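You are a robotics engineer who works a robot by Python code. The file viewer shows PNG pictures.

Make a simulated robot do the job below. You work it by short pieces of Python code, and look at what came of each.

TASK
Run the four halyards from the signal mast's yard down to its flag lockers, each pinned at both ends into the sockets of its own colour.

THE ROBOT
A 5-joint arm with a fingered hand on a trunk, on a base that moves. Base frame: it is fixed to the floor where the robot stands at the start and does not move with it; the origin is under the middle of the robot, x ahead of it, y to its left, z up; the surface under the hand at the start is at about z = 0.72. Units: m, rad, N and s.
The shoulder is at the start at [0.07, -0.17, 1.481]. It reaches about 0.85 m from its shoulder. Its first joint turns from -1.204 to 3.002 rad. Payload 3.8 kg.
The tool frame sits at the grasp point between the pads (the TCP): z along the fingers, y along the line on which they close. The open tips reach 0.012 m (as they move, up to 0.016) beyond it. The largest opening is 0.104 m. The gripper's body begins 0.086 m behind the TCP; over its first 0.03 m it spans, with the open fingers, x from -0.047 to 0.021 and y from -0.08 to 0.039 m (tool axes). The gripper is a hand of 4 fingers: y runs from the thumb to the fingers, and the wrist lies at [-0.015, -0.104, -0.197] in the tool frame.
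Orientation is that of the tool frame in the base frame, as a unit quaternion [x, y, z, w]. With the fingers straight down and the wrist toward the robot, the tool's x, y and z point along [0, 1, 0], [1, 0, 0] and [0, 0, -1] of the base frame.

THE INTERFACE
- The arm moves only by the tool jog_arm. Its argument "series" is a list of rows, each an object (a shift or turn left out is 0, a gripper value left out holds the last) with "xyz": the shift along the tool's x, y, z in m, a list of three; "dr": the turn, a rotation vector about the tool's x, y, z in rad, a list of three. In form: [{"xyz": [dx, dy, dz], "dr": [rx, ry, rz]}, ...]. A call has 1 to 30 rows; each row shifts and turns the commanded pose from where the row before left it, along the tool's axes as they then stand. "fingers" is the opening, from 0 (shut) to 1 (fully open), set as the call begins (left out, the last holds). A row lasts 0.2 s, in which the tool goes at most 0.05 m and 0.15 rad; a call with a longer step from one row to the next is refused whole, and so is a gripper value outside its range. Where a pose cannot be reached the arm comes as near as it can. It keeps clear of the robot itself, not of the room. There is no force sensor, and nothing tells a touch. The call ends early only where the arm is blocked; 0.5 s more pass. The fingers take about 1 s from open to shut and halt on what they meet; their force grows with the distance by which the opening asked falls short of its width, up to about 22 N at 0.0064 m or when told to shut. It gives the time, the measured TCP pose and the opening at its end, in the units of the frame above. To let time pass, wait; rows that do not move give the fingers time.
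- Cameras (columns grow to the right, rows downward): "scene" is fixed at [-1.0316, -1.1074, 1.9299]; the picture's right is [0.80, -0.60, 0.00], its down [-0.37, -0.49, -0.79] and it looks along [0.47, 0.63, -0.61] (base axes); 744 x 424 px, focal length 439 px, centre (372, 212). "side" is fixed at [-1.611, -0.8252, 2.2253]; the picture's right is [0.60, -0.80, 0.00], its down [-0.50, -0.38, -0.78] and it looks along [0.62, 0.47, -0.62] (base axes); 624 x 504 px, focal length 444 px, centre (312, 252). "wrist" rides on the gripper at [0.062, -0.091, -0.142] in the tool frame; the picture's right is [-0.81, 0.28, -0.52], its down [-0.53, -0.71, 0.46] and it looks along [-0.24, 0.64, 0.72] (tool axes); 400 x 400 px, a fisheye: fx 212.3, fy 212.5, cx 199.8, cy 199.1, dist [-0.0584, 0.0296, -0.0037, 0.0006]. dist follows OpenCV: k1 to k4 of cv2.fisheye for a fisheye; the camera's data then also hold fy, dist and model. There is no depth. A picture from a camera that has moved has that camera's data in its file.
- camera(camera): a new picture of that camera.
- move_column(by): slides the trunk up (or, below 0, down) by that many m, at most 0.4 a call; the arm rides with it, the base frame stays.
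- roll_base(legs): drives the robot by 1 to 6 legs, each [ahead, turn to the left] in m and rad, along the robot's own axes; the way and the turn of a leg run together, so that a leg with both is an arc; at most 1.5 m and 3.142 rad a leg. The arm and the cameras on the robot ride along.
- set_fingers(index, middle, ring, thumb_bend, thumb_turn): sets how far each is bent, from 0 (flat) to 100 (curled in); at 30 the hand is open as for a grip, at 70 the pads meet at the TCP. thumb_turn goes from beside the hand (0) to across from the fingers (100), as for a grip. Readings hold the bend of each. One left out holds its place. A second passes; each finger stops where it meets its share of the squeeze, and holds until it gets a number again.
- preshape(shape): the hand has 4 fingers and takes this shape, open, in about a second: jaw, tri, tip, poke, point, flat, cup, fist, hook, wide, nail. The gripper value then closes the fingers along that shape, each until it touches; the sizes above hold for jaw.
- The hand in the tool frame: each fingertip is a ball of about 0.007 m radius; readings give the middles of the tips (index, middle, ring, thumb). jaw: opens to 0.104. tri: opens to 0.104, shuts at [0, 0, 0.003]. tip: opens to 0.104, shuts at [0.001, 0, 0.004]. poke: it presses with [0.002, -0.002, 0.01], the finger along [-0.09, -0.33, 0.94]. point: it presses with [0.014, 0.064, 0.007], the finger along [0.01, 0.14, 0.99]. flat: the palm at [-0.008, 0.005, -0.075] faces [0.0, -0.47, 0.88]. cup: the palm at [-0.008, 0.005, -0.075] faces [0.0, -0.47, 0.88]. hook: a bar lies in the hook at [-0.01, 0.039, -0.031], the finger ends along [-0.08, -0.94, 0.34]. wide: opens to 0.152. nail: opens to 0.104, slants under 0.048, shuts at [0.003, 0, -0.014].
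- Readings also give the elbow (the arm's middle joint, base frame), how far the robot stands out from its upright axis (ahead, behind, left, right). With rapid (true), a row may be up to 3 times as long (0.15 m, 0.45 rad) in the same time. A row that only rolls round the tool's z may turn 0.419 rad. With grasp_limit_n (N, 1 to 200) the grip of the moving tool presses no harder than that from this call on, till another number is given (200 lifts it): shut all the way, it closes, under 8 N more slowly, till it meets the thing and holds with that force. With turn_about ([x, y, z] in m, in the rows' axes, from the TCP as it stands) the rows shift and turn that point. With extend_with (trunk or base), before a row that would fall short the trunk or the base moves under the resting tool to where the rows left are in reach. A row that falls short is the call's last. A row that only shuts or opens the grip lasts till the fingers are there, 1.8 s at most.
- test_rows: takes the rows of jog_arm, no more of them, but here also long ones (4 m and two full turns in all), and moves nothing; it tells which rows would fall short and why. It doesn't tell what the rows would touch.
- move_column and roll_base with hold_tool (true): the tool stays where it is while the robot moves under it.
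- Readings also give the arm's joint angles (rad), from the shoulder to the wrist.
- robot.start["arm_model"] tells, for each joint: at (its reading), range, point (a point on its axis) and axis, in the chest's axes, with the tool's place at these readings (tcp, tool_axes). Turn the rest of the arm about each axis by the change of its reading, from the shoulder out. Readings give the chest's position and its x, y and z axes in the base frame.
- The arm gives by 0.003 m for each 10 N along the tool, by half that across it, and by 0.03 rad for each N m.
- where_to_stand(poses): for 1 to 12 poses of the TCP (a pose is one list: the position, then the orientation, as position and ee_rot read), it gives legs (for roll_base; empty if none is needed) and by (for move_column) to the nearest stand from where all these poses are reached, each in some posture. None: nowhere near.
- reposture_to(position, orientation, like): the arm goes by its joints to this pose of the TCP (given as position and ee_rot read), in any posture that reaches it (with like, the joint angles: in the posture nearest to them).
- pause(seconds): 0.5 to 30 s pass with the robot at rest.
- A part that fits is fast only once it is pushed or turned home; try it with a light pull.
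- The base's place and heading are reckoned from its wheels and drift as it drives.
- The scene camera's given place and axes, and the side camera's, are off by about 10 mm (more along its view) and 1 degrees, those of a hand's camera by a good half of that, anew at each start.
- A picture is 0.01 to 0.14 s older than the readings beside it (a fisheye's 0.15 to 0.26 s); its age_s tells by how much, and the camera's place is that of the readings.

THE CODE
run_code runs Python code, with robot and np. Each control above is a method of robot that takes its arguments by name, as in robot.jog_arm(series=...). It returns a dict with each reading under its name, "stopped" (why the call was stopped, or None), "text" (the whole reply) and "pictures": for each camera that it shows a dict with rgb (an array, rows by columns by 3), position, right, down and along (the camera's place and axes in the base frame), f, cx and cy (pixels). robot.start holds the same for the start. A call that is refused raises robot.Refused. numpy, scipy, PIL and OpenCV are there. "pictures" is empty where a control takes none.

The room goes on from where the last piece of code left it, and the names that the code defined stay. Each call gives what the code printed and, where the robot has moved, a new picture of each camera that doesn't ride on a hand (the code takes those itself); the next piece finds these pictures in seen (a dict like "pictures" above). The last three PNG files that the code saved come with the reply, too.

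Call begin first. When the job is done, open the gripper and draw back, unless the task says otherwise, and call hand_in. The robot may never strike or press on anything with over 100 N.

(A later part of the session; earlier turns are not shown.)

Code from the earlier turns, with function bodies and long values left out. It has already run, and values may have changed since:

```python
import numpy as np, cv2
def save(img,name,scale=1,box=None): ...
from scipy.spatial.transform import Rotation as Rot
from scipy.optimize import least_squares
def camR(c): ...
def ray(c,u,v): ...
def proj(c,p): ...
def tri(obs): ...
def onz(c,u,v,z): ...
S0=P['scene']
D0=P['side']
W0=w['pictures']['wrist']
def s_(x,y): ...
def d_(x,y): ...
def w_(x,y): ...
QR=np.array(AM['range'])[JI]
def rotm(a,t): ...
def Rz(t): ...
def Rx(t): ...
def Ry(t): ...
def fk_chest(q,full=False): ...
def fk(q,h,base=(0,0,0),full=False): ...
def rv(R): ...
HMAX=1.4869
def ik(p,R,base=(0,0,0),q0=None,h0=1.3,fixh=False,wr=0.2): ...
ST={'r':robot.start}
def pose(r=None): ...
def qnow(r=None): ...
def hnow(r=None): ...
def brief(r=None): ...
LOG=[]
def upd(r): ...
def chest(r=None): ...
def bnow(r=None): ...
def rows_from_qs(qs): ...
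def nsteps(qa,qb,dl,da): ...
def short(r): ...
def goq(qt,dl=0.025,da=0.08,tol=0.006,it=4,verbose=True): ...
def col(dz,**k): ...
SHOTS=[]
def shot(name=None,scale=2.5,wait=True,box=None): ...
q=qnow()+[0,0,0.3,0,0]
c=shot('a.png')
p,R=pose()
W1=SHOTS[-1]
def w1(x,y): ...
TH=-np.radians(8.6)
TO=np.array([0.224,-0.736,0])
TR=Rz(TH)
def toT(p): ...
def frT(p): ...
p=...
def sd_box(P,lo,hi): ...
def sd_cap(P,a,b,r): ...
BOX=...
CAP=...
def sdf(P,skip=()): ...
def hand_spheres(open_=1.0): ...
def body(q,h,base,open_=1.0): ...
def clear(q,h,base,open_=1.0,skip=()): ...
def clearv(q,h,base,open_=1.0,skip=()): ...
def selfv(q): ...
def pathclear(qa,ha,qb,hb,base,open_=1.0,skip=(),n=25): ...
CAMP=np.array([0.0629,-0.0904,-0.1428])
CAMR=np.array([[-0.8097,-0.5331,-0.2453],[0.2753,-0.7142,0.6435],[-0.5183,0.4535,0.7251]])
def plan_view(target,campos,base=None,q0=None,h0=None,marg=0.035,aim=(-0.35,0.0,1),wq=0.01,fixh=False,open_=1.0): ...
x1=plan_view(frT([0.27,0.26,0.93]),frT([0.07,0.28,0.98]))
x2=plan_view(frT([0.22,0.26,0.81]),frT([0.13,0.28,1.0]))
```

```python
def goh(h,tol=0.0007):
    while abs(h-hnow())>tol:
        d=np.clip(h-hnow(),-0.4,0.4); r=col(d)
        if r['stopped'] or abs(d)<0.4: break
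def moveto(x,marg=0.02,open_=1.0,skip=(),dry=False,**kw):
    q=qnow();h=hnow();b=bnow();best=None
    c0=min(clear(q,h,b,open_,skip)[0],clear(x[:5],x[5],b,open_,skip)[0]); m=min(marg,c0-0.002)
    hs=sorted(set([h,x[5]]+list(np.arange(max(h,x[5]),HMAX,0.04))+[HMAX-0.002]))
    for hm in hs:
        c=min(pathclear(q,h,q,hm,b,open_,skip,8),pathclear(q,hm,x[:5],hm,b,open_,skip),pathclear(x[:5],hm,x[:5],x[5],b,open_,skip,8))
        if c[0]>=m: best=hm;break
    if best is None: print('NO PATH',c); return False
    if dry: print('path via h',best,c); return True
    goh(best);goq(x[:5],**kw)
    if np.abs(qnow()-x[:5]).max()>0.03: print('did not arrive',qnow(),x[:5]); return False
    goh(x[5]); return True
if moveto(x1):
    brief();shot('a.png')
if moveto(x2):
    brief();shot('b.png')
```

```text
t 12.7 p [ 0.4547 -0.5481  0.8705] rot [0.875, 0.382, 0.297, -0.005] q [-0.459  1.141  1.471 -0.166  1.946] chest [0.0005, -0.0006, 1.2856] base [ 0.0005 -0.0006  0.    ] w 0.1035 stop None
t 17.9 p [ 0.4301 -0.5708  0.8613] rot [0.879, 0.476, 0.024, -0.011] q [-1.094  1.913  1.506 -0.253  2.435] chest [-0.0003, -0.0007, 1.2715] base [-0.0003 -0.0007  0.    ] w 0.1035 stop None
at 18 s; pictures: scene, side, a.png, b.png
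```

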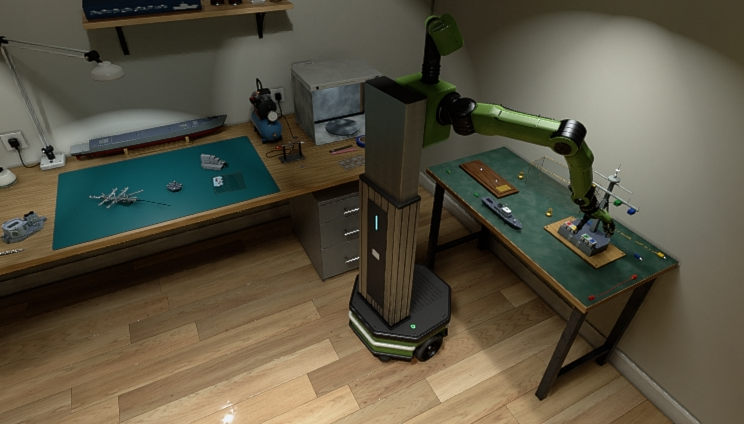

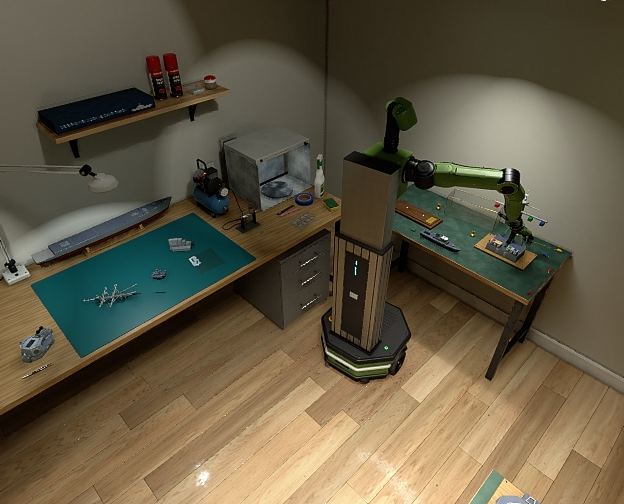

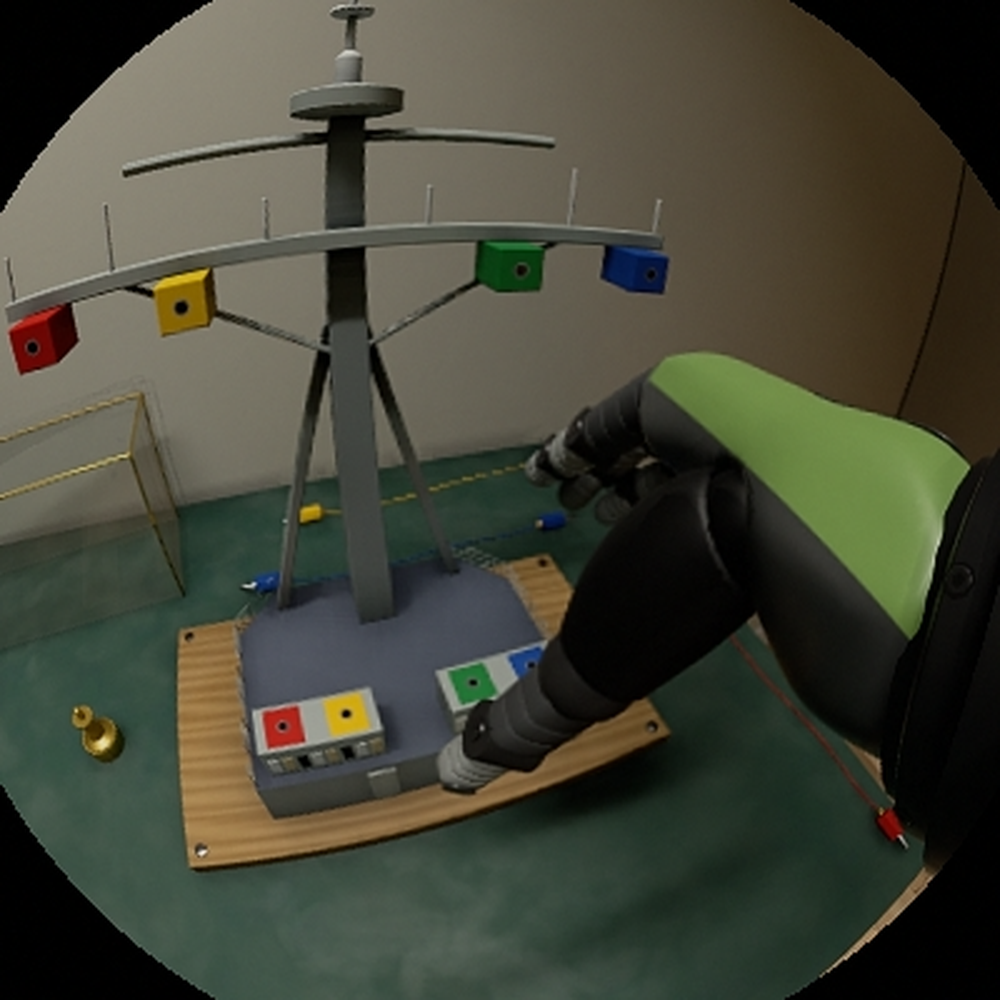

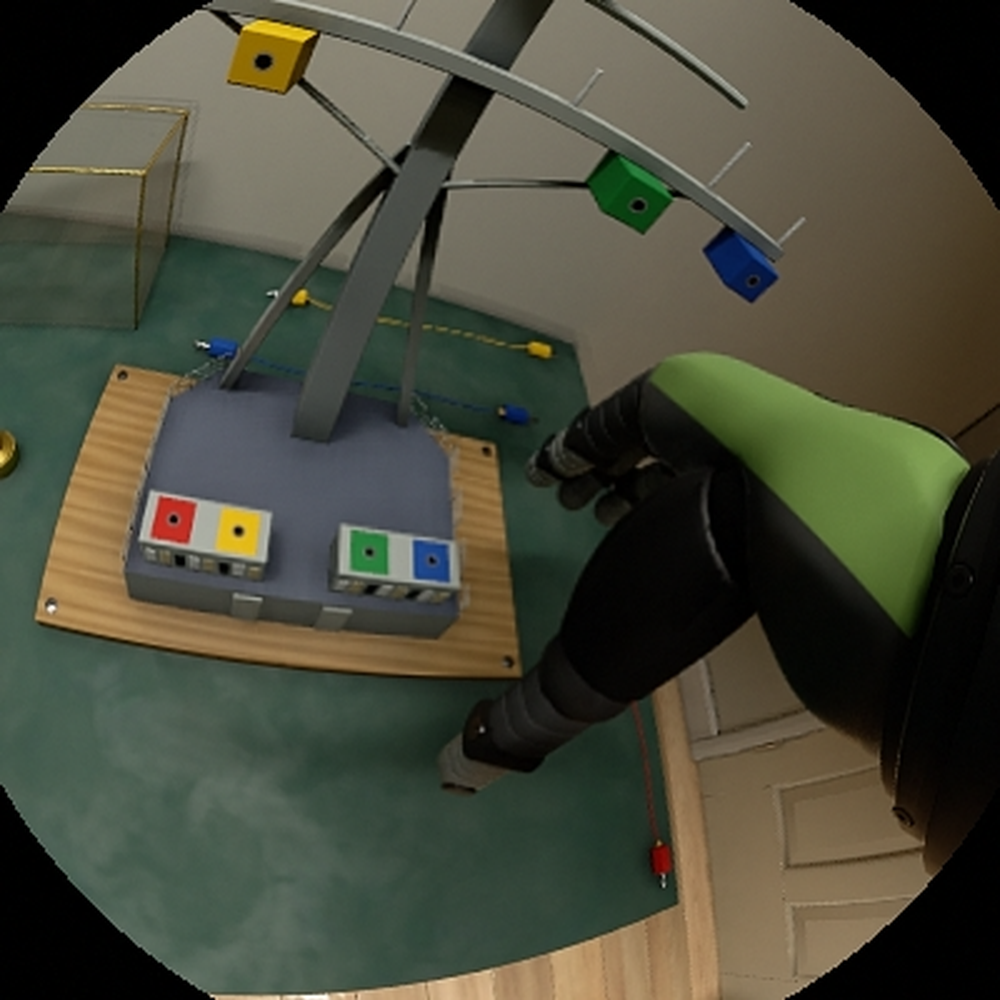

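```python
x=plan_view(frT([0.06,0.03,0.73]),frT([0.02,0.10,0.90]),aim=(-0.2,0,1))
if moveto(x):
    c=shot('a.png')
x=plan_view(frT([0.27,0.10,0.76]),frT([0.13,0.10,0.92]),aim=(-0.25,0,1))
if moveto(x):
    c=shot('b.png')
x=plan_view(frT([0.25,0.28,0.88]),frT([0.10,0.42,0.98]),aim=(-0.35,-0.1,1))
if moveto(x):
    c=shot('c.png')
```

```text
view q [-1.0918  1.5836  1.0086  0.1474  2.0047  1.1897] cam [0.0007 0.1041 0.903 ] tcp [ 0.0459 -0.0058  0.7673] dist 0.197 aimerr 8 (0.0349, 'table', 12)
view q [-0.8198  1.8341  0.6988  0.7559  2.3884  0.9845] cam [0.1288 0.1022 0.9217] tcp [0.2201 0.0504 0.775 ] dist 0.215 aimerr 0 (0.035, 'table', 12)
  goq: [('out of reach, approached as far as the arm can', "row 9 (row 9: the arm can't take that pose from this posture; short by 0.025 m and 0.035 rad)")] None
view q [-0.8826  1.735   1.7494 -0.3784  2.219   1.2531] cam [0.0916 0.337  1.0052] tcp [0.1747 0.2672 0.8612] dist 0.21 aimerr 18 (0.035, 'lockers', 8)
NO PATH (0.0177, 'yard', 1)
at 32 s; pictures: scene, side, a.png, b.png
```

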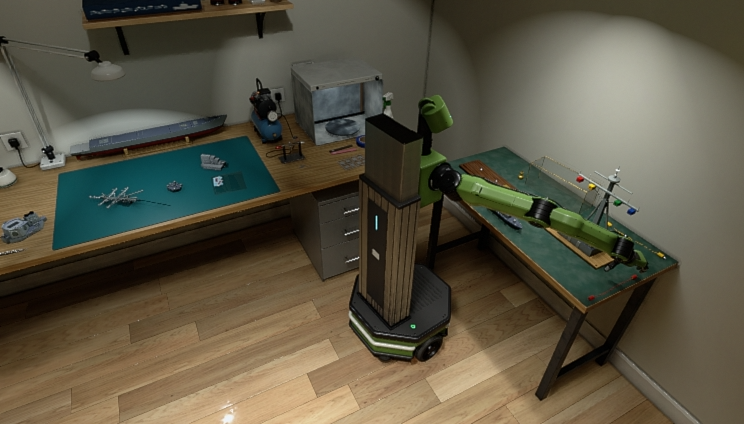

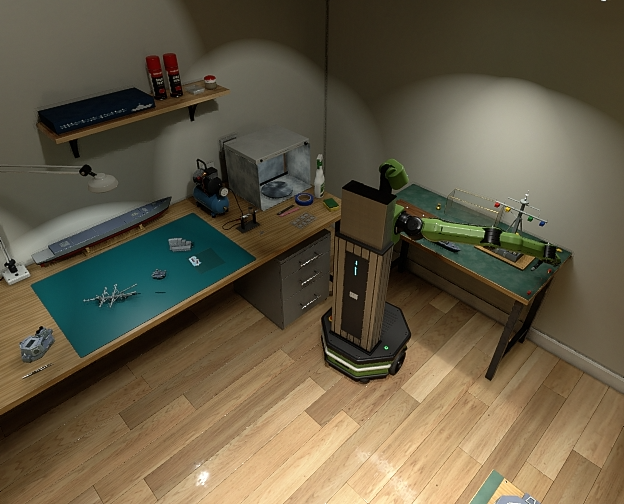

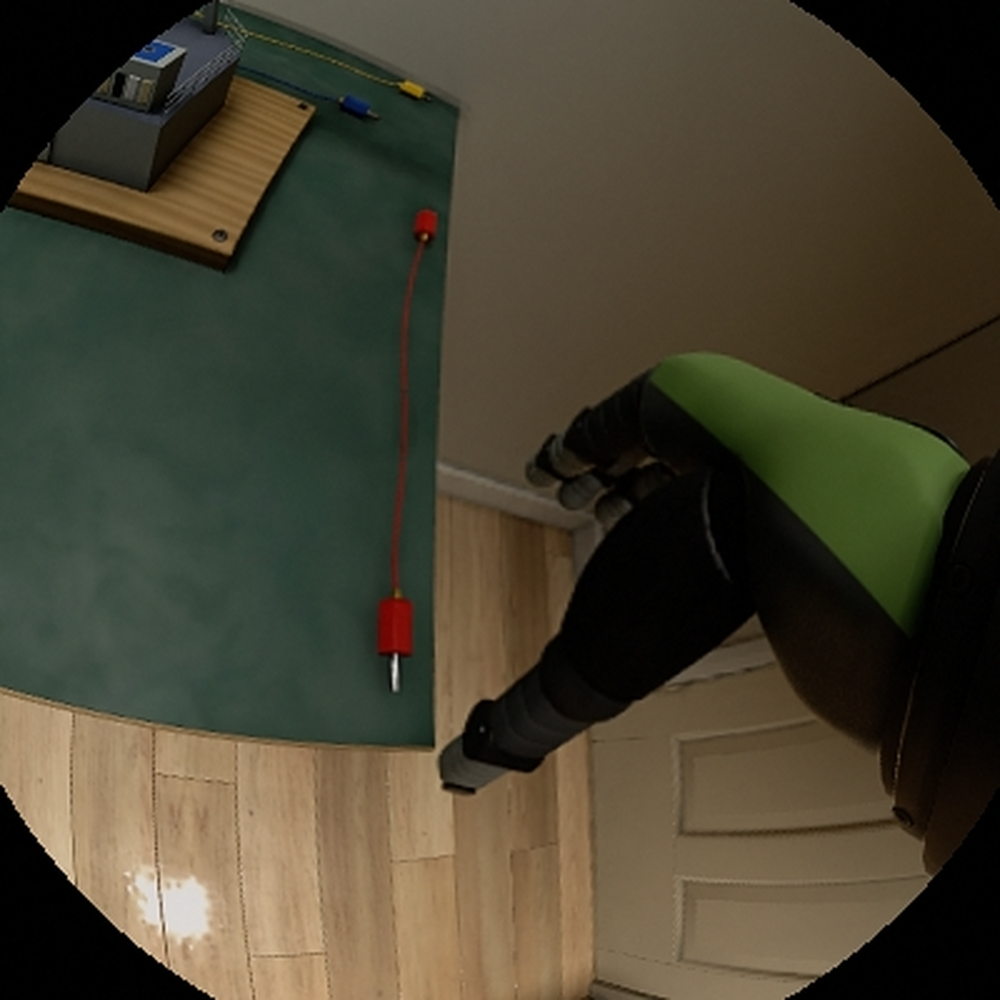

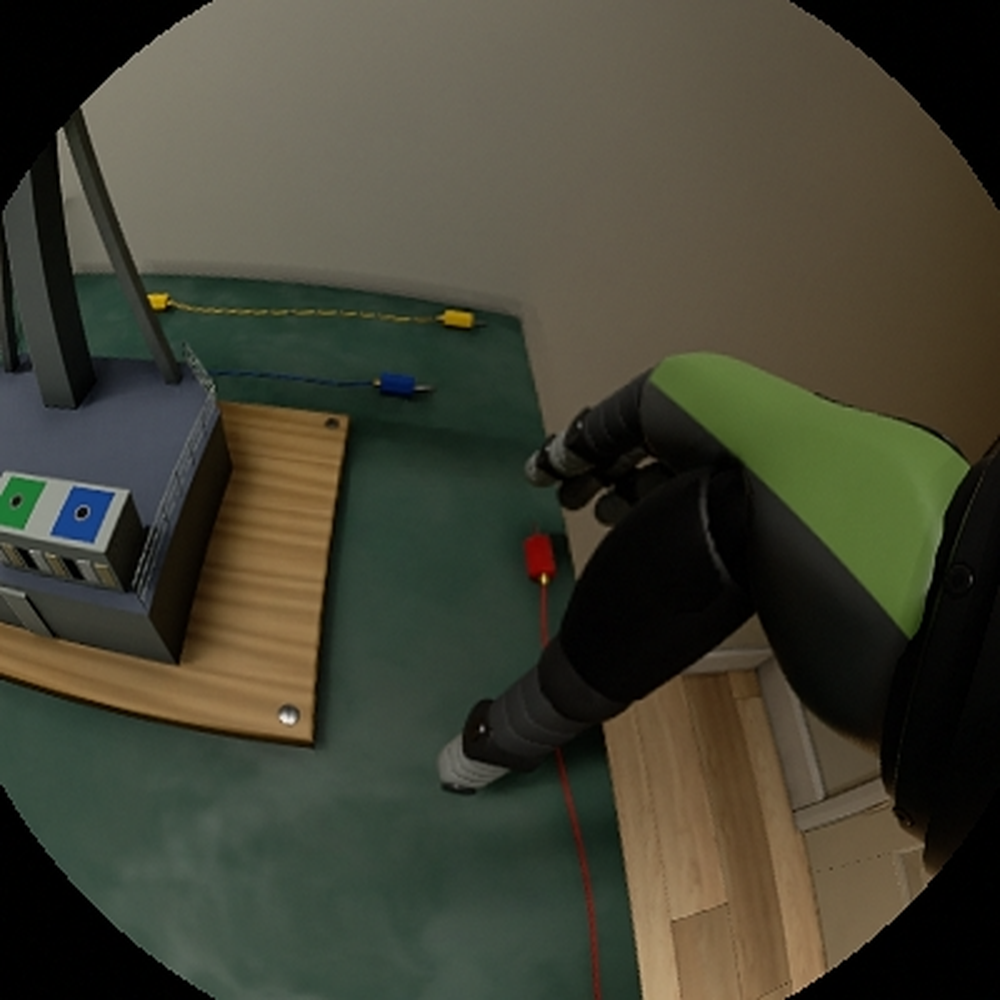

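```python
save(SHOTS[4]['rgb'],'a.png',12,(130,225,190,285))
rng=np.random.default_rng(0)
def segclear(a,b,base,open_,skip,m):
    n=int(max(3,np.abs(a[:5]-b[:5]).max()/0.04,abs(a[5]-b[5])/0.015))+1
    for t in np.linspace(0,1,n):
        x=a+(b-a)*t
        if clearv(x[:5],x[5],base,open_,skip).min()<m or selfv(x[:5]).min()<0.01: return False
    return True
def plan_path(a,g,base,marg=0.02,open_=1.0,skip=(),tries=600):
    a=np.array(a,float);g=np.array(g,float)
    m=min(marg,min(clear(a[:5],a[5],base,open_,skip)[0],clear(g[:5],g[5],base,open_,skip)[0])-0.002)
    ok=lambda W: all(segclear(W[i],W[i+1],base,open_,skip,m) for i in range(len(W)-1))
    for hm in sorted(set([a[5],g[5]]+list(np.arange(max(a[5],g[5]),HMAX,0.04)))):
        W=[a,np.r_[a[:5],hm],np.r_[g[:5],hm],g]
        if ok(W): return W
    for k in range(tries):
        s=0.1+0.6*k/tries
        v=np.clip((a[:5]+g[:5])/2+rng.normal(size=5)*s,QR[:,0]+0.06,QR[:,1]-0.06)
        h1=min(HMAX-0.002,a[5]+abs(rng.normal())*s*0.3) if rng.random()<0.6 else a[5]
        h2=min(HMAX-0.002,g[5]+abs(rng.normal())*s*0.3) if rng.random()<0.6 else g[5]
        W=[a,np.r_[a[:5],h1],np.r_[v,h1],np.r_[v,h2],np.r_[g[:5],h2],g]
        if clearv(v,h1,base,open_,skip).min()>m and ok(W): return W
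def run_path(W,**kw):
    for i in range(1,len(W)):
        if abs(W[i][5]-W[i-1][5])>1e-6: goh(W[i][5])
        elif np.abs(W[i][:5]-W[i-1][:5]).max()>1e-6:
            goq(W[i][:5],**kw)
            if np.abs(qnow()-W[i][:5]).max()>0.03: print('did not arrive',qnow(),W[i][:5]); return False
        if ST['r']['stopped']: print('STOPPED',ST['r']['stopped']); return False
    return True
def xnow(): return np.r_[qnow(),hnow()]
def moveto(x,marg=0.02,open_=1.0,skip=(),**kw):
    W=plan_path(xnow(),x,bnow(),marg,open_,skip)
    if W is None: print('NO PATH'); return False
    return run_path(W,**kw)
if moveto(x): shot('b.png')
```

```text
goq: [('out of reach, approached as far as the arm can', "row 7 (row 7: the arm can't take that pose from this posture; short by 0.01 m and 0.035 rad)")] None
  goq: [('out of reach, approached as far as the arm can', "row 13 (row 13: the arm can't take that pose from this posture; short by 0.012 m and 0.017 rad)")] None
at 44 s; pictures: scene, side, a.png, b.png
```

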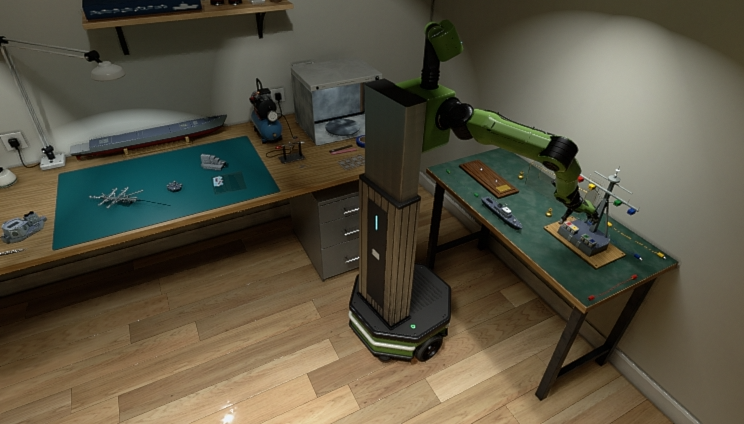

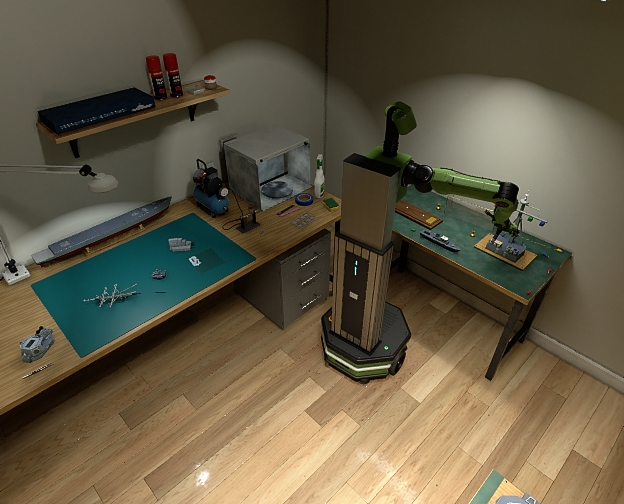

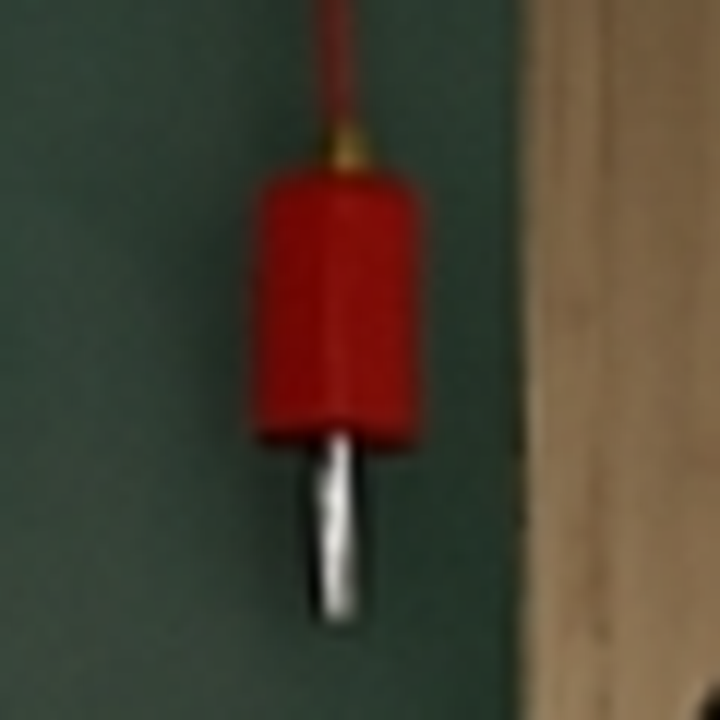

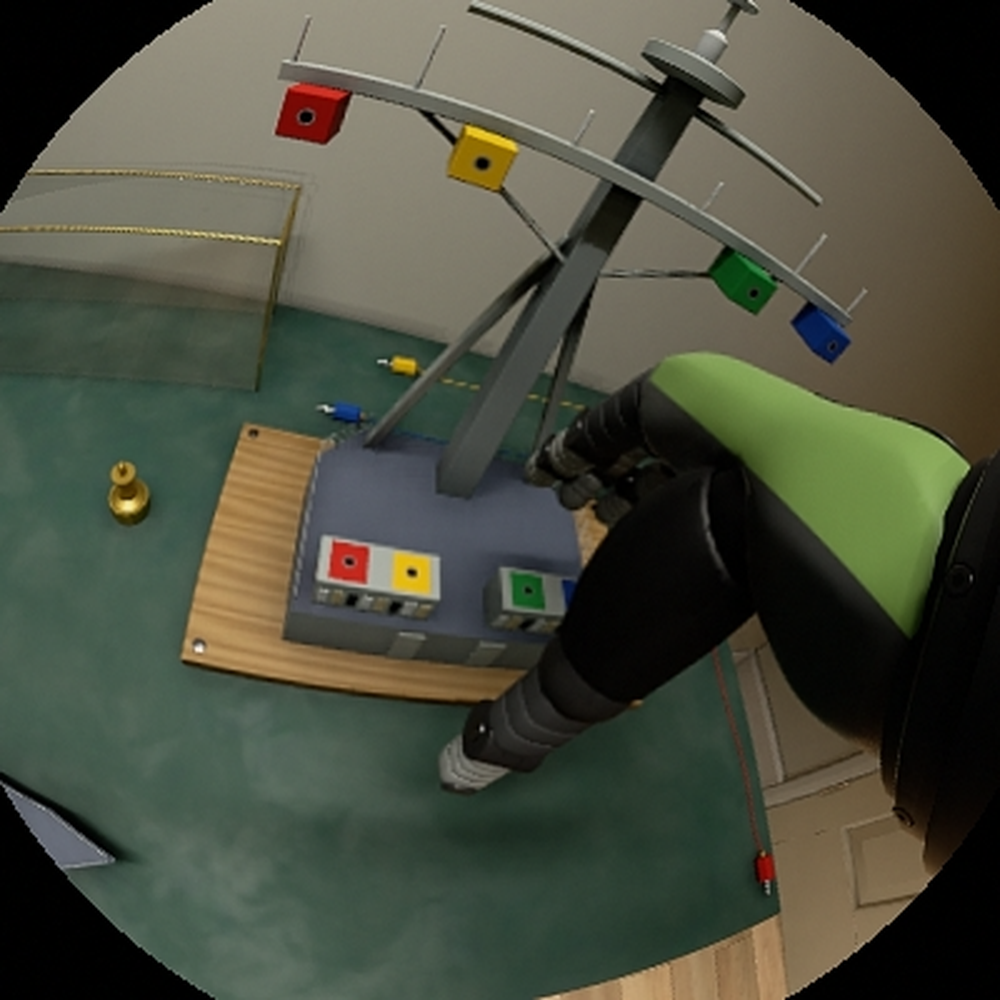

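```python
clicks={2:dict(yR=(32,347),yY=(181,307),yG=(521,270),yB=(651,273),lR=(282,726),lY=(346,714),lG=(473,683),s1=(201,850),s2=(189,636),s3=(652,726),s4=(543,563)),
3:dict(yY=(263,62),yG=(638,205),yB=(753,280),lR=(173,519),lY=(238,531),lG=(369,552),lB=(432,560),s1=(51,606),s2=(122,374),s3=(508,662),s4=(487,451)),
4:dict(s3=(220,235),s4=(302,106)),
5:dict(lG=(16,500),lB=(82,512),s3=(289,715),s4=(331,423)),
6:dict(yR=(306,117),yY=(482,163),yG=(753,293),yB=(832,346),lR=(349,562),lY=(412,572),lG=(528,590),s1=(199,646),s2=(253,433)),
0:dict(lR=(182,524),lY=(204,546),lG=(250,587),lB=(275,608)),
1:dict(lR=(411,619),lY=(436,641),lG=(488,684))}
def hole_center(c,uv,rad):
    # centroid of the non-coloured disc (ring + bore) inside a coloured face
    im=c['rgb'].astype(float); S=8; u,v=uv; n=int(rad*1.9+2); u0,v0=int(round(u))-n,int(round(v))-n
    if u0<0 or v0<0 or u0+2*n+1>400 or v0+2*n+1>400: return None
    cr=cv2.resize(im[v0:v0+2*n+1,u0:u0+2*n+1],None,fx=S,fy=S,interpolation=cv2.INTER_CUBIC)
    ch=cr.max(2)-cr.min(2); yy,xx=np.mgrid[:ch.shape[0],:ch.shape[1]]; X=(xx+.5)/S-.5+u0;Y=(yy+.5)/S-.5+v0
    for _ in range(5):
        d=np.hypot(X-u,Y-v); ref=np.percentile(ch[(d>rad*1.15)&(d<rad*1.6)],50); lo=ch[d<rad].min()
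        wgt=np.clip((0.8*ref+0.2*lo-ch)/(0.6*(ref-lo)+1e-6),0,1)*(d<rad*1.3)
        if wgt.sum()<1: return None
        u=(wgt*X).sum()/wgt.sum();v=(wgt*Y).sum()/wgt.sum()
    return np.array([u,v])
OBS=[]
PT={}
for k in ['yR','yY','yG','yB','lR','lY','lG','lB','s1','s2','s3','s4']:
    o=[(SHOTS[i],d[k][0]/2.5-.5,d[k][1]/2.5-.5) for i,d in clicks.items() if k in d]
    PT[k],e=tri(o); print(k,toT(PT[k]),e)
for i,d in clicks.items():
    for k,xy in d.items():
        uv=np.array(xy)/2.5-.5; wt=0.4
        if k[0]!='s':
            dist=np.linalg.norm(PT[k]-SHOTS[i]['position']); u2=hole_center(SHOTS[i],uv,0.0033*212/dist)
            if u2 is not None: print(i,k,u2-uv,end=';'); uv=u2; wt=1
        OBS.append((i,k,uv,wt))
```

```text
yR [0.2644 0.3724 0.9647] [[-0.2, -2.0], [-0.8, 2.0]]
yY [0.265  0.3132 0.9647] [[-0.7, -2.1], [0.6, 0.5], [-0.8, 1.7]]
yG [0.2701 0.1906 0.9633] [[-0.7, -1.6], [1.0, 1.1], [-1.0, 0.6]]
yB [0.2742 0.125  0.9628] [[-0.3, -1.0], [0.7, 0.8], [-0.8, 0.3]]
lR [0.2186 0.3145 0.7989] [[-2.2, -2.2], [-0.1, 0.1], [-0.7, 0.3], [0.8, 0.4], [-0.6, 1.1]]
lY [0.2179 0.2846 0.7999] [[-2.4, -2.4], [0.1, 0.2], [-0.4, 0.7], [0.7, 0.1], [-0.6, 1.2]]
lG [0.2196 0.2246 0.7966] [[-2.4, -2.0], [0.2, 0.0], [-1.9, 0.0], [-1.1, 0.6], [1.7, 0.8], [-0.7, 0.9]]
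lB [0.2203 0.1956 0.7951] [[-1.5, 0.1], [-2.3, 0.2], [1.4, 0.6]]
s1 [0.1884 0.386  0.7323] [[-1.0, -1.2], [0.8, 0.4], [-0.3, 1.0]]
s2 [0.3436 0.3863 0.7336] [[-0.8, -1.1], [0.6, 0.5], [-0.3, 0.8]]
s3 [0.1868 0.1233 0.7382] [[-0.6, -1.3], [1.0, 0.4], [-0.3, 1.8], [-2.0, -0.1]]
s4 [0.3365 0.1236 0.7402] [[-0.6, -1.3], [0.8, 0.7], [-0.1, 1.1], [-1.4, -0.1]]
2 yR [0.2042 0.2583];2 yY [0.1843 0.2719];2 yG [0.1228 0.1846];2 yB [0.0819 0.7388];2 lR [0.4276 0.2501];2 lY [ 0.1303 -0.0174];2 lG [-0.2014 -0.0815];3 yY [ 0.2087 -0.1097];3 yG [0.1964 0.2026];3 yB [0.0124 0.5608];3 lR [0.285  0.1782];3 lY [0.2477 0.0812];3 lG [0.3575 0.1452];3 lB [-0.0844  0.2746];5 lB [0.0934 0.4608];6 yR [0.0787 0.0237];6 yY [0.1831 0.2543];6 yG [0.3684 0.015 ];6 yB [0.3756 0.327 ];6 lR [ 0.0736 -0.056 ];6 lY [-0.0248  0.2676];6 lG [0.0012 0.1679];0 lR [-4.0338  3.0072];0 lY [-3.2133  3.3948];0 lG [-3.252   2.8706];0 lB [0.0686 0.0856];1 lR [0.3146 0.2112];1 lY [0.17   0.1087];1 lG [-0.0771  0.0813];
at 44 s; pictures: none, as the robot has not moved
```

```python
BOX['yard']=([0.255,0.10,0.945],[0.32,0.40,1.015])
views=[([0.24,0.26,0.87],[0.04,0.33,0.93],(-0.3,-0.2,1),[-0.3,1.1,1.7,0,1.2]),
([0.24,0.26,0.87],[0.03,0.25,1.0],(-0.2,-0.3,1),[-0.3,1.1,1.7,0,0.6]),
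([0.24,0.26,0.87],[0.08,0.15,1.05],(-0.5,0.2,1),[-0.5,1.4,1.3,0.3,1.5]),
([0.24,0.26,0.87],[0.06,0.2,0.95],(-0.3,-0.3,1),[-0.7,1.7,1.5,0,2.8]),
([0.24,0.26,0.87],[0.02,0.2,1.08],(-0.1,-0.5,1),[-0.7,1.4,1.5,0,2.2]),
([0.24,0.26,0.87],[0.08,0.3,1.1],(-0.7,0.3,1),[-0.5,1.4,1.5,0.6,0.8])]
XS=[plan_view(frT(t),frT(cp),aim=a,q0=q0,marg=0.045,wq=0.04) for t,cp,a,q0 in views]
ims=[]
for x in XS:
    if moveto(x,marg=0.03): ims.append(shot()['rgb'])
def sheet(ims,name,n=3,scale=1.25):
    ims=list(ims)
    while len(ims)%n: ims.append(np.zeros_like(ims[0]))
    save(np.vstack([np.hstack(ims[i:i+n]) for i in range(0,len(ims),n)]),name,scale)
sheet(ims,'a.png',3,1.0);print(len(SHOTS))
```

```text
view q [-0.5568  1.0196  1.8451 -0.101  -0.775   1.3319] cam [0.0048 0.2929 0.949 ] tcp [0.1769 0.344  0.9318] dist 0.25 aimerr 31 (0.0453, 'yard', 8)
view q [-0.6096  1.1874  1.6364 -0.298   0.0417  1.3931] cam [-0.0174  0.2437  1.0102] tcp [0.1446 0.1933 0.9491] dist 0.294 aimerr 11 (0.0444, 'yard', 8)
view q [-0.6211  1.3479  1.1291  0.3357  2.3232  1.2873] cam [0.0611 0.1581 1.048 ] tcp [0.1622 0.1318 0.901 ] dist 0.272 aimerr 5 (0.0449, 'yard', 1)
view q [-0.7425  1.4903  1.3274  0.0642  1.8805  1.2348] cam [0.0652 0.2135 0.9702] tcp [0.165  0.1456 0.8361] dist 0.207 aimerr 12 (0.0448, 'house', 0)
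view q [-1.0919  1.654   1.2694  0.4319  2.118   1.3488] cam [0.0161 0.2065 1.0779] tcp [0.062  0.1852 0.9048] dist 0.31 aimerr 3 (0.1015, 'lockers', 4)
view q [-0.5133  1.5064  1.7171  0.0412  0.5708  1.3702] cam [0.0711 0.292  1.1095] tcp [0.245  0.3018 1.0628] dist 0.295 aimerr 8 (0.0449, 'yard', 0)
13
at 95 s; pictures: scene, side, a.png
```

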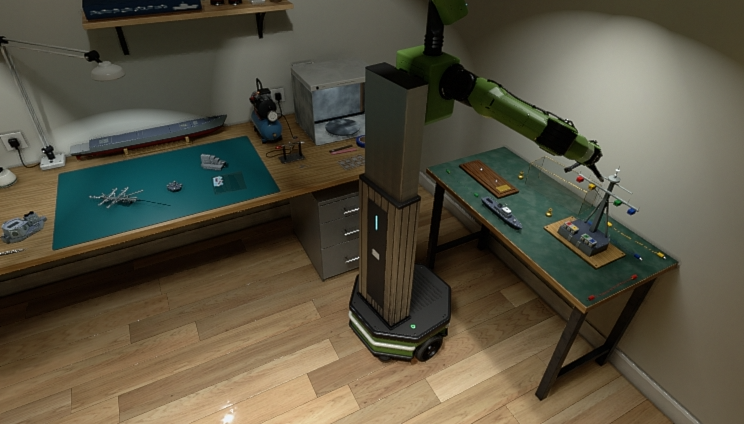

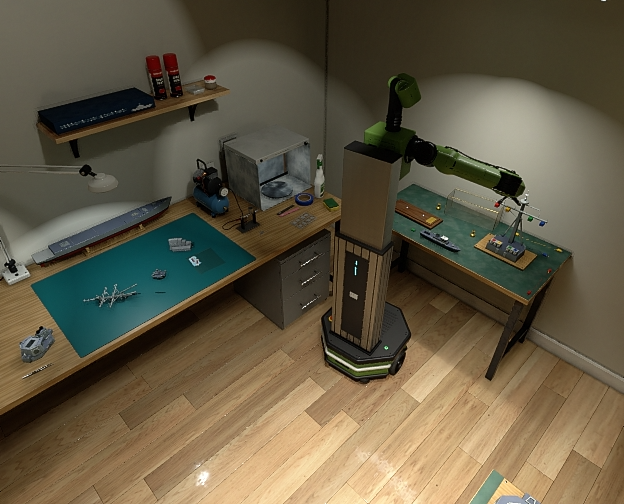

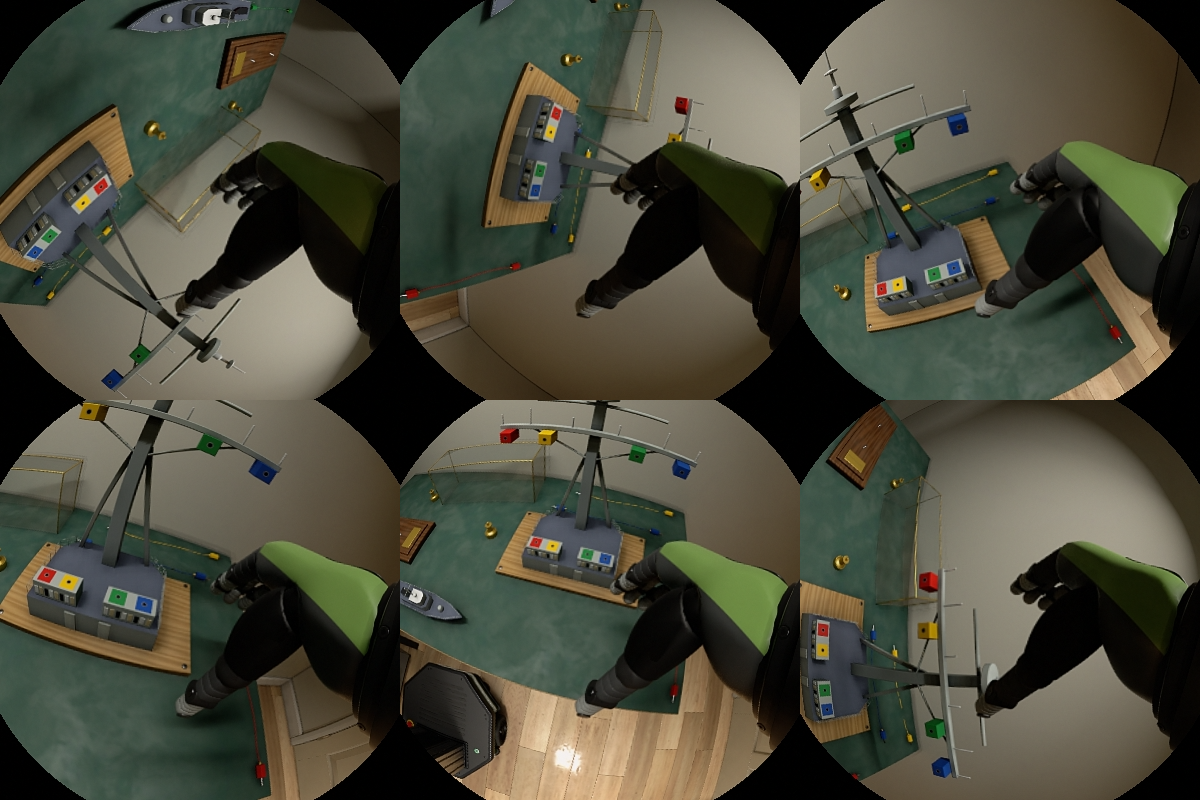

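```python
def colness(im,k):
    im=im.astype(float); r,g,b=im[...,0],im[...,1],im[...,2]
    return {'R':r-np.maximum(g,b),'Y':np.minimum(r,g)-b-0.5*np.abs(r-g),'G':g-np.maximum(r,b),'B':b-np.maximum(r,g)}[k]
def ring3d(p,n,r,N=16):
    n=np.array(n,float);n/=np.linalg.norm(n);a=np.cross(n,[0.3,0.5,0.81]);a/=np.linalg.norm(a);b=np.cross(n,a);t=np.arange(N)*2*np.pi/N
    return p+r*(np.cos(t)[:,None]*a+np.sin(t)[:,None]*b)
from scipy.ndimage import map_coordinates
def samp(im,uv,order=1): return map_coordinates(im,[uv[...,1],uv[...,0]],order=order,mode='nearest')
NRM={k:(TR@np.array([-1,0,-0.15]) if k[0]=='y' else np.array([0,0,1.])) for k in PT if k[0]!='s'}
def find_hole(c,k,p=None,search=7):
    p=PT[k] if p is None else p
    uv=proj(c,p)
    if not(4<uv[0]<395 and 4<uv[1]<395) or np.hypot(*(uv-200))>225: return None
    cn=colness(c['rgb'],k[1])
    out=proj(c,ring3d(p,NRM[k],0.0062))-uv; inn=np.vstack([proj(c,ring3d(p,NRM[k],0.0018,8))-uv,[[0,0]]])
    g=np.arange(-search,search+.1,0.5); G=np.stack(np.meshgrid(g,g),-1).reshape(-1,2)+uv
    o=samp(cn,G[:,None]+out); sc=np.percentile(o,20,axis=1)-np.maximum(samp(cn,G[:,None]+inn).mean(1),0); j=sc.argmax(); u=G[j]
    ref=np.median(o[j])
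    if sc[j]<0.3*ref or ref<15: return None
    # weighted centroid in the face plane
    a=proj(c,ring3d(p,NRM[k],0.001,4)); A=np.stack([(a[0]-a[2])/2,(a[1]-a[3])/2],1)
    gg=np.arange(-5.6,5.61,0.4); M=np.stack(np.meshgrid(gg,gg),-1).reshape(-1,2); M=M[np.hypot(*M.T)<5.6]; D=M@A.T
    for _ in range(8):
        v=samp(cn,u+D,3); ref=np.median(samp(cn,u+out)); wg=np.clip(0.85-v/ref,0,0.7)
        if wg.sum()<=0: return None
        u=u+(wg[:,None]*D).sum(0)/wg.sum()
    return u,sc[j]/ref
OBS=[o for o in OBS if o[1][0]=='s']
tiles=[]
for i,c in enumerate(SHOTS):
    row=[]
    for k in NRM:
        r=find_hole(c,k); t=np.zeros((96,96,3),np.uint8)
        if r is not None:
            u=r[0]; OBS.append((i,k,u,1.0))
            M=np.array([[4,0,47.5-4*u[0]],[0,4,47.5-4*u[1]]]); t=cv2.warpAffine(c['rgb'],M,(96,96),flags=cv2.INTER_CUBIC); t[47:49,47:49]=255
        row.append(t)
    tiles.append(np.vstack(row))
save(np.hstack(tiles),'a.png')
```

```text
at 95 s; pictures: a.png
```

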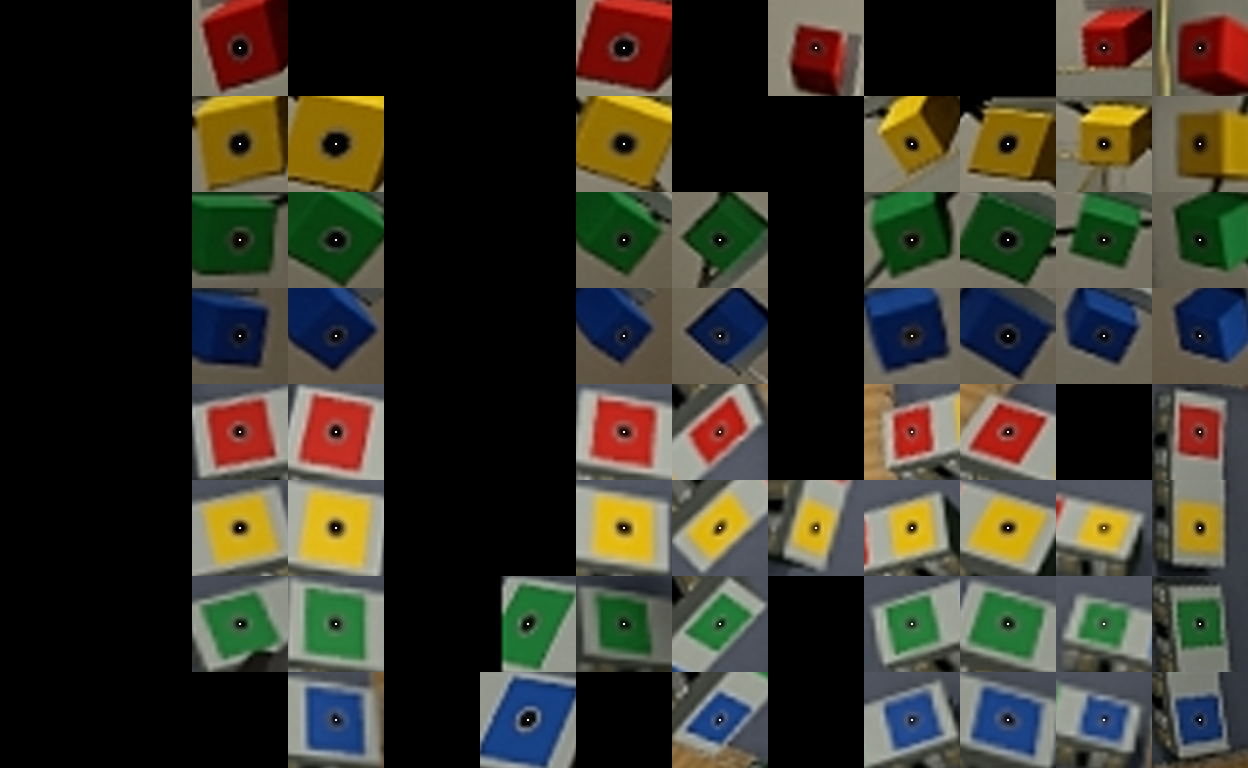

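```python
rel=[(c['pose'][1].T@(c['position']-c['pose'][0]),c['pose'][1].T@camR(c)) for c in SHOTS]
print(np.array([r[0] for r in rel]).std(0),np.array([rv(rel[0][1].T@r[1]) for r in rel]).std(0))
NOMP=np.mean([r[0] for r in rel],0); NOMR=Rot.from_matrix([r[1] for r in rel]).mean().as_matrix()
def toolpose(c):
    R=camR(c)@NOMR.T; return np.array(c['position'])-R@NOMP,R
def mkcam(c,p,R):
    d={k:c[k] for k in ('f','fy','cx','cy','dist','model','rgb')}; d.update(position=p,right=R[:,0],down=R[:,1],along=R[:,2]); return d
def expm(v): return Rot.from_rotvec(v).as_matrix()
def BA(sp=0.0005,sr=0.002,spx=0.15,ids=None):
    ob=[o for o in OBS if ids is None or o[0] in ids]
    keys=sorted({o[1] for o in ob}); ids=sorted({o[0] for o in ob})
    def cams(x):
        cp=NOMP+x[:3]; cR=NOMR@expm(x[3:6]); D=x[6+3*len(keys):].reshape(-1,6); out={}
        for j,i in enumerate(ids):
            p,R=toolpose(SHOTS[i]); p=p+D[j,:3]; R=expm(D[j,3:])@R; out[i]=mkcam(SHOTS[i],p+R@cp,R@cR)
        return out,D
    def f(x):
        C,D=cams(x); Pp=x[6:6+3*len(keys)].reshape(-1,3); res=[]
        for i in ids:
            oo=[o for o in ob if o[0]==i]; uv=proj(C[i],Pp[[keys.index(o[1]) for o in oo]]); res.append(((uv-np.array([o[2] for o in oo]))*np.array([o[3] for o in oo])[:,None]).ravel()/spx)
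        return np.r_[np.concatenate(res),(D[:,:3]/sp).ravel(),(D[:,3:]/sr).ravel(),x[:3]/0.006,x[3:6]/0.012]
    x0=np.r_[np.zeros(6),np.concatenate([PT[k] for k in keys]),np.zeros(6*len(ids))]
    s=least_squares(f,x0,x_scale=1e-3,loss='soft_l1',f_scale=2,max_nfev=30)
    cov=np.linalg.inv(s.jac.T@s.jac); sd=np.sqrt(np.diag(cov))
    print('rms px',np.sqrt(np.mean(s.fun[:2*len(ob)]**2))*spx,'handeye',s.x[:6],'sd',sd[:6])
    for j,k in enumerate(keys): print(k,toT(s.x[6+3*j:9+3*j]),sd[6+3*j:9+3*j])
    print(cams(s.x)[1]*1000)
    return s.x,keys
xb,keys=BA()
```

```text
[0.0007 0.0008 0.0006] [0.0013 0.0009 0.0015]
rms px 0.041713742895215206 handeye [ 0.0035 -0.0001  0.0051 -0.005   0.0014  0.0001] sd [0.0004 0.0006 0.0008 0.0013 0.0014 0.0016]
lB [0.2207 0.197  0.7921] [0.0008 0.0003 0.0008]
lG [0.2208 0.2271 0.7921] [0.0008 0.0003 0.0008]
lR [0.2211 0.3173 0.7924] [0.0008 0.0003 0.0008]
lY [0.221  0.2872 0.7923] [0.0008 0.0003 0.0008]
s1 [0.189  0.3885 0.7326] [0.0014 0.0009 0.0029]
s2 [0.3437 0.3891 0.7314] [0.0036 0.0009 0.0038]
s3 [0.1883 0.1264 0.7326] [0.0009 0.0005 0.0011]
s4 [0.3393 0.1265 0.7338] [0.0014 0.0006 0.0013]
yB [0.2679 0.1363 0.9602] [0.0009 0.0005 0.0007]
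yG [0.2681 0.1964 0.9603] [0.0009 0.0004 0.0006]
yR [0.2689 0.3767 0.9604] [0.001  0.0004 0.0007]
yY [0.2686 0.3165 0.9604] [0.0009 0.0004 0.0007]
[[ 0.4377  0.0626  0.7333  1.0163 -0.8056 -0.58  ]
 [ 0.4511 -0.3385  1.0185  0.6872 -0.8295 -0.3514]
 [-0.2024  0.3806 -0.2218 -0.2036  0.5252  1.3111]
 [-0.2361  0.5953  0.0917  0.061  -0.0698  0.9875]
 [ 0.2833  0.2299 -0.2247 -0.7035  0.1653  0.794 ]
 [-0.1985  0.1437 -0.6722  0.4937  0.8443 -0.1406]
 [ 0.2798 -0.5128 -0.1244 -0.6939  0.0381 -1.6009]
 [-0.5135  0.7843 -0.5639 -0.3215  1.1191  1.6462]
 [ 0.0192 -0.9785  0.2001 -0.6026 -0.8507 -0.8528]
 [-0.815  -0.9153 -0.0504 -0.8018  0.6759 -0.7587]
 [ 0.3593  0.2453  0.0664  0.9271 -1.0029  0.4562]]
at 95 s; pictures: none, as the robot has not moved
```

```python
CAMP=NOMP+xb[:3]; CAMR=NOMR@expm(xb[3:6])
for j,k in enumerate(keys): PT[k]=xb[6+3*j:9+3*j].copy()
ids=sorted({o[0] for o in OBS}); Dd=xb[6+3*len(keys):].reshape(-1,6)
def cal(c):
    p,R=toolpose(c); return mkcam(c,p+R@CAMP,R@CAMR)
CC={}
for j,i in enumerate(ids):
    p,R=toolpose(SHOTS[i]); p=p+Dd[j,:3]; R=expm(Dd[j,3:])@R; CC[i]=mkcam(SHOTS[i],p+R@CAMP,R@CAMR)
# redefine the table frame from the sockets
v=(PT['yR']-PT['yB'])+(PT['lR']-PT['lB']); TH=-np.arctan2(v[0],v[1]); print(np.degrees(TH)); 
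mid=(PT['lR']+PT['lB'])/2; TR=Rz(TH); TO=mid-TR@np.array([0.2209,0.2571,mid[2]])
for k in PT: print(k,toT(PT[k]))
from scipy.spatial import ConvexHull
def edge_pts(c,k,uv,rad):
    cn=colness(c['rgb'],k); im=c['rgb'].astype(float); sat=cn/(im.max(2)+10)
    S=4;n=int(rad);u0,v0=int(uv[0])-n,int(uv[1])-n
    M=np.array([[S,0,-S*u0],[0,S,-S*v0]],float); cr=cv2.warpAffine(sat,M,(2*n*S,2*n*S),flags=cv2.INTER_CUBIC)
    th=0.5*np.percentile(cr[cr>0.15],60)
    cs,_=cv2.findContours((cr>th).astype(np.uint8),cv2.RETR_EXTERNAL,cv2.CHAIN_APPROX_NONE)
    cs=[q for q in cs if cv2.pointPolygonTest(q,(float(n*S),float(n*S)),False)>0]
    return None if not cs else cs[0][::4,0,:]/S+[u0,v0]
def hull_d(Q,E):
    h=ConvexHull(Q); return (E@h.equations[:,:2].T+h.equations[:,2]).max(1)
def boxpts(p,x):
    R=TR@Rz(x[0])@Ry(x[1]); return p+np.array([[a,b,c] for a in (0,x[2]) for b in (-x[3]/2,x[3]/2) for c in (-x[4],x[5])])@R.T
FIT={}
for k in ['yR','yY','yG','yB']:
    E=[]
    for o in OBS:
        if o[1]==k:
            c=CC[o[0]]; e=edge_pts(c,k[1],o[2],0.04*212/np.linalg.norm(PT[k]-c['position']))
            if e is not None: E.append((c,e))
    s=least_squares(lambda x:np.concatenate([hull_d(proj(c,boxpts(PT[k],x)),e) for c,e in E]),[0,0,0.025,0.02,0.01,0.01],loss='cauchy',f_scale=0.4,x_scale=[.1,.1,.002,.002,.002,.002])
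    print(k,len(E),np.degrees(s.x[:2]),s.x[2:],np.median(np.abs(s.fun))); FIT[k]=s.x
def crop(c,uv,n,S):
    M=np.array([[S,0,n*S-S*uv[0]],[0,S,n*S-S*uv[1]]],float); return cv2.warpAffine(c['rgb'],M,(int(2*n*S),int(2*n*S)),flags=cv2.INTER_CUBIC),lambda P:(proj(c,P)-uv)*S+n*S
def line(im,a,b,col=(255,255,255),th=1): cv2.line(im,tuple(np.round(a*16).astype(int)),tuple(np.round(b*16).astype(int)),col,th,cv2.LINE_AA,4)
T=[]
for i,k in [(2,'yR'),(6,'yR'),(12,'yR'),(3,'yY'),(12,'yY'),(3,'yG'),(12,'yG'),(3,'yB')]:
    im,pr=crop(CC[i],proj(CC[i],PT[k]),25,6); B=pr(boxpts(PT[k],FIT[k]))
    for a in range(8):
        for b in (1,2,4):
            if not a&b: line(im,B[a],B[a+b])
    T.append(im)
sheet(T,'a.png',4,1)
```

```text
-8.831969740983709
yR [0.2685 0.3768 0.9604]
yY [0.2683 0.3166 0.9604]
yG [0.2684 0.1965 0.9603]
yB [0.2684 0.1364 0.9602]
lR [0.2209 0.3172 0.7924]
lY [0.2209 0.2872 0.7923]
lG [0.221  0.227  0.7921]
lB [0.2209 0.197  0.7921]
s1 [0.1885 0.3883 0.7326]
s2 [0.3432 0.3895 0.7314]
s3 [0.1889 0.1262 0.7326]
s4 [0.3399 0.1269 0.7338]
yR 5 [ 0.4439 -0.058 ] [0.0224 0.0175 0.008  0.0085] 0.13900573009732042
yY 7 [1.0306 3.0266] [0.0234 0.0184 0.0083 0.0103] 0.690424762031995
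yG 8 [1.7646 0.9535] [0.0217 0.0173 0.0079 0.0088] 0.25593820527335254
yB 8 [1.2079 0.8755] [0.0228 0.0166 0.0077 0.0084] 0.16533472018141993
at 95 s; pictures: a.png
```

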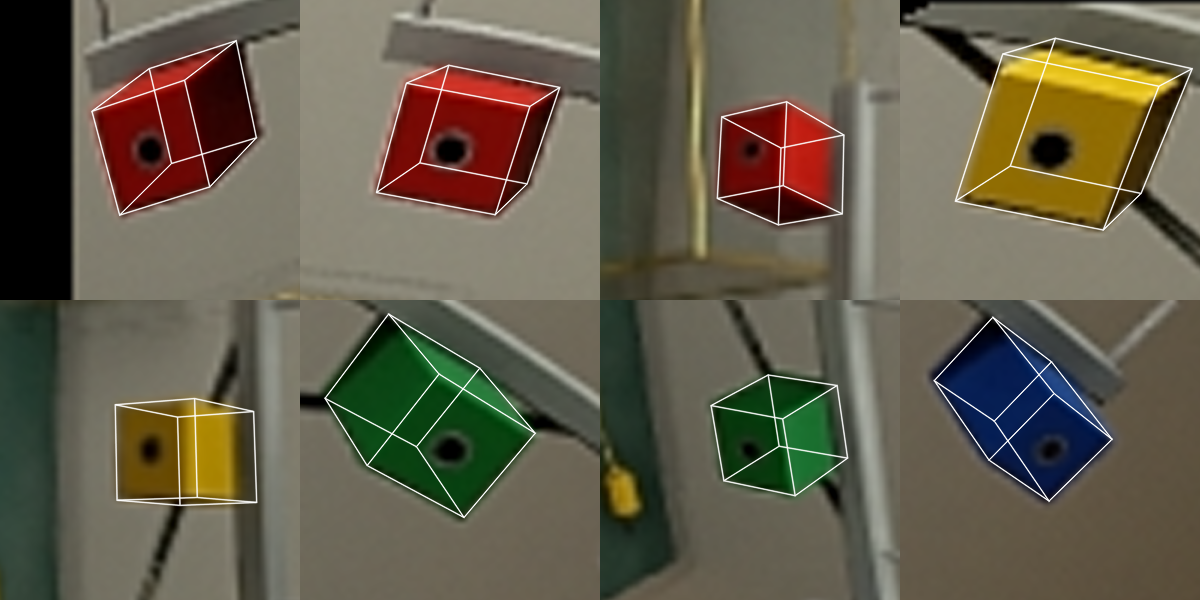

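```python
moveto(XS[4],marg=0.03)
ims=[]
def fing(o,**k): return upd(robot.jog_arm(series=[{}],fingers=float(o),**k))
for sh in ['tip','nail','tri']:
    r=upd(robot.preshape(shape=sh)); print(sh,r['bend'],r['fingertips'],r['width'])
    for o in (0.3,0.125):
        r=fing(o); c=shot(); r=ST['r']; print(' ',o,r['bend'],r['fingertips'],r['width']); ims.append(c['rgb'][100:340,120:360])
sheet(ims,'a.png',2,2)
```

```text
tip [31.0, 92.0, 94.0, 30.0, 97.0] [[0.0004, 0.0574, 0.0031], [-0.0092, -0.004, -0.0453], [-0.0245, -0.0069, -0.0528], [-0.0002, -0.0591, 0.0022]] 0.1033
  0.3 [58.0, 93.0, 95.0, 58.0, 100.0] [[-0.0001, 0.0221, 0.0038], [-0.009, -0.0034, -0.047], [-0.0243, -0.0078, -0.0561], [0.0009, -0.0245, 0.0027]] 0.0312
  0.125 [65.0, 93.0, 95.0, 66.0, 100.0] [[0.0005, 0.0131, 0.0038], [-0.0087, -0.003, -0.0472], [-0.0258, -0.0074, -0.0556], [0.0002, -0.0137, 0.0035]] 0.0125
nail [32.0, 93.0, 95.0, 34.0, 98.0] [[-0.0002, 0.0583, 0.0021], [-0.0087, -0.003, -0.0472], [-0.0258, -0.0074, -0.0556], [0.0001, -0.0592, 0.0018]] 0.091
  0.3 [70.0, 93.0, 95.0, 50.0, 100.0] [[0.0021, 0.0231, -0.0135], [-0.0087, -0.003, -0.0472], [-0.0258, -0.0074, -0.0556], [0.0024, -0.024, -0.0149]] 0.0316
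  0.125 [73.0, 93.0, 95.0, 50.0, 100.0] [[0.0031, 0.0133, -0.0143], [-0.0086, -0.0024, -0.0473], [-0.0258, -0.0074, -0.0556], [0.0019, -0.0133, -0.0151]] 0.0136
tri [30.0, 33.0, 95.0, 33.0, 96.0] [[0.0077, 0.0567, 0.0023], [-0.0093, 0.056, 0.0041], [-0.0258, -0.0074, -0.0556], [0.0016, -0.0575, 0.0026]] 0.0983
  0.3 [58.0, 58.0, 95.0, 59.0, 100.0] [[0.0089, 0.0219, 0.0038], [-0.0087, 0.0235, 0.0041], [-0.025, -0.007, -0.0547], [0.0, -0.0248, 0.0029]] 0.0295
  0.125 [65.0, 65.0, 95.0, 65.0, 100.0] [[0.0081, 0.0136, 0.0043], [-0.0092, 0.0138, 0.0039], [-0.0251, -0.0071, -0.0552], [0.0001, -0.0141, 0.0033]] 0.0129
at 119 s; pictures: scene, side, a.png
```

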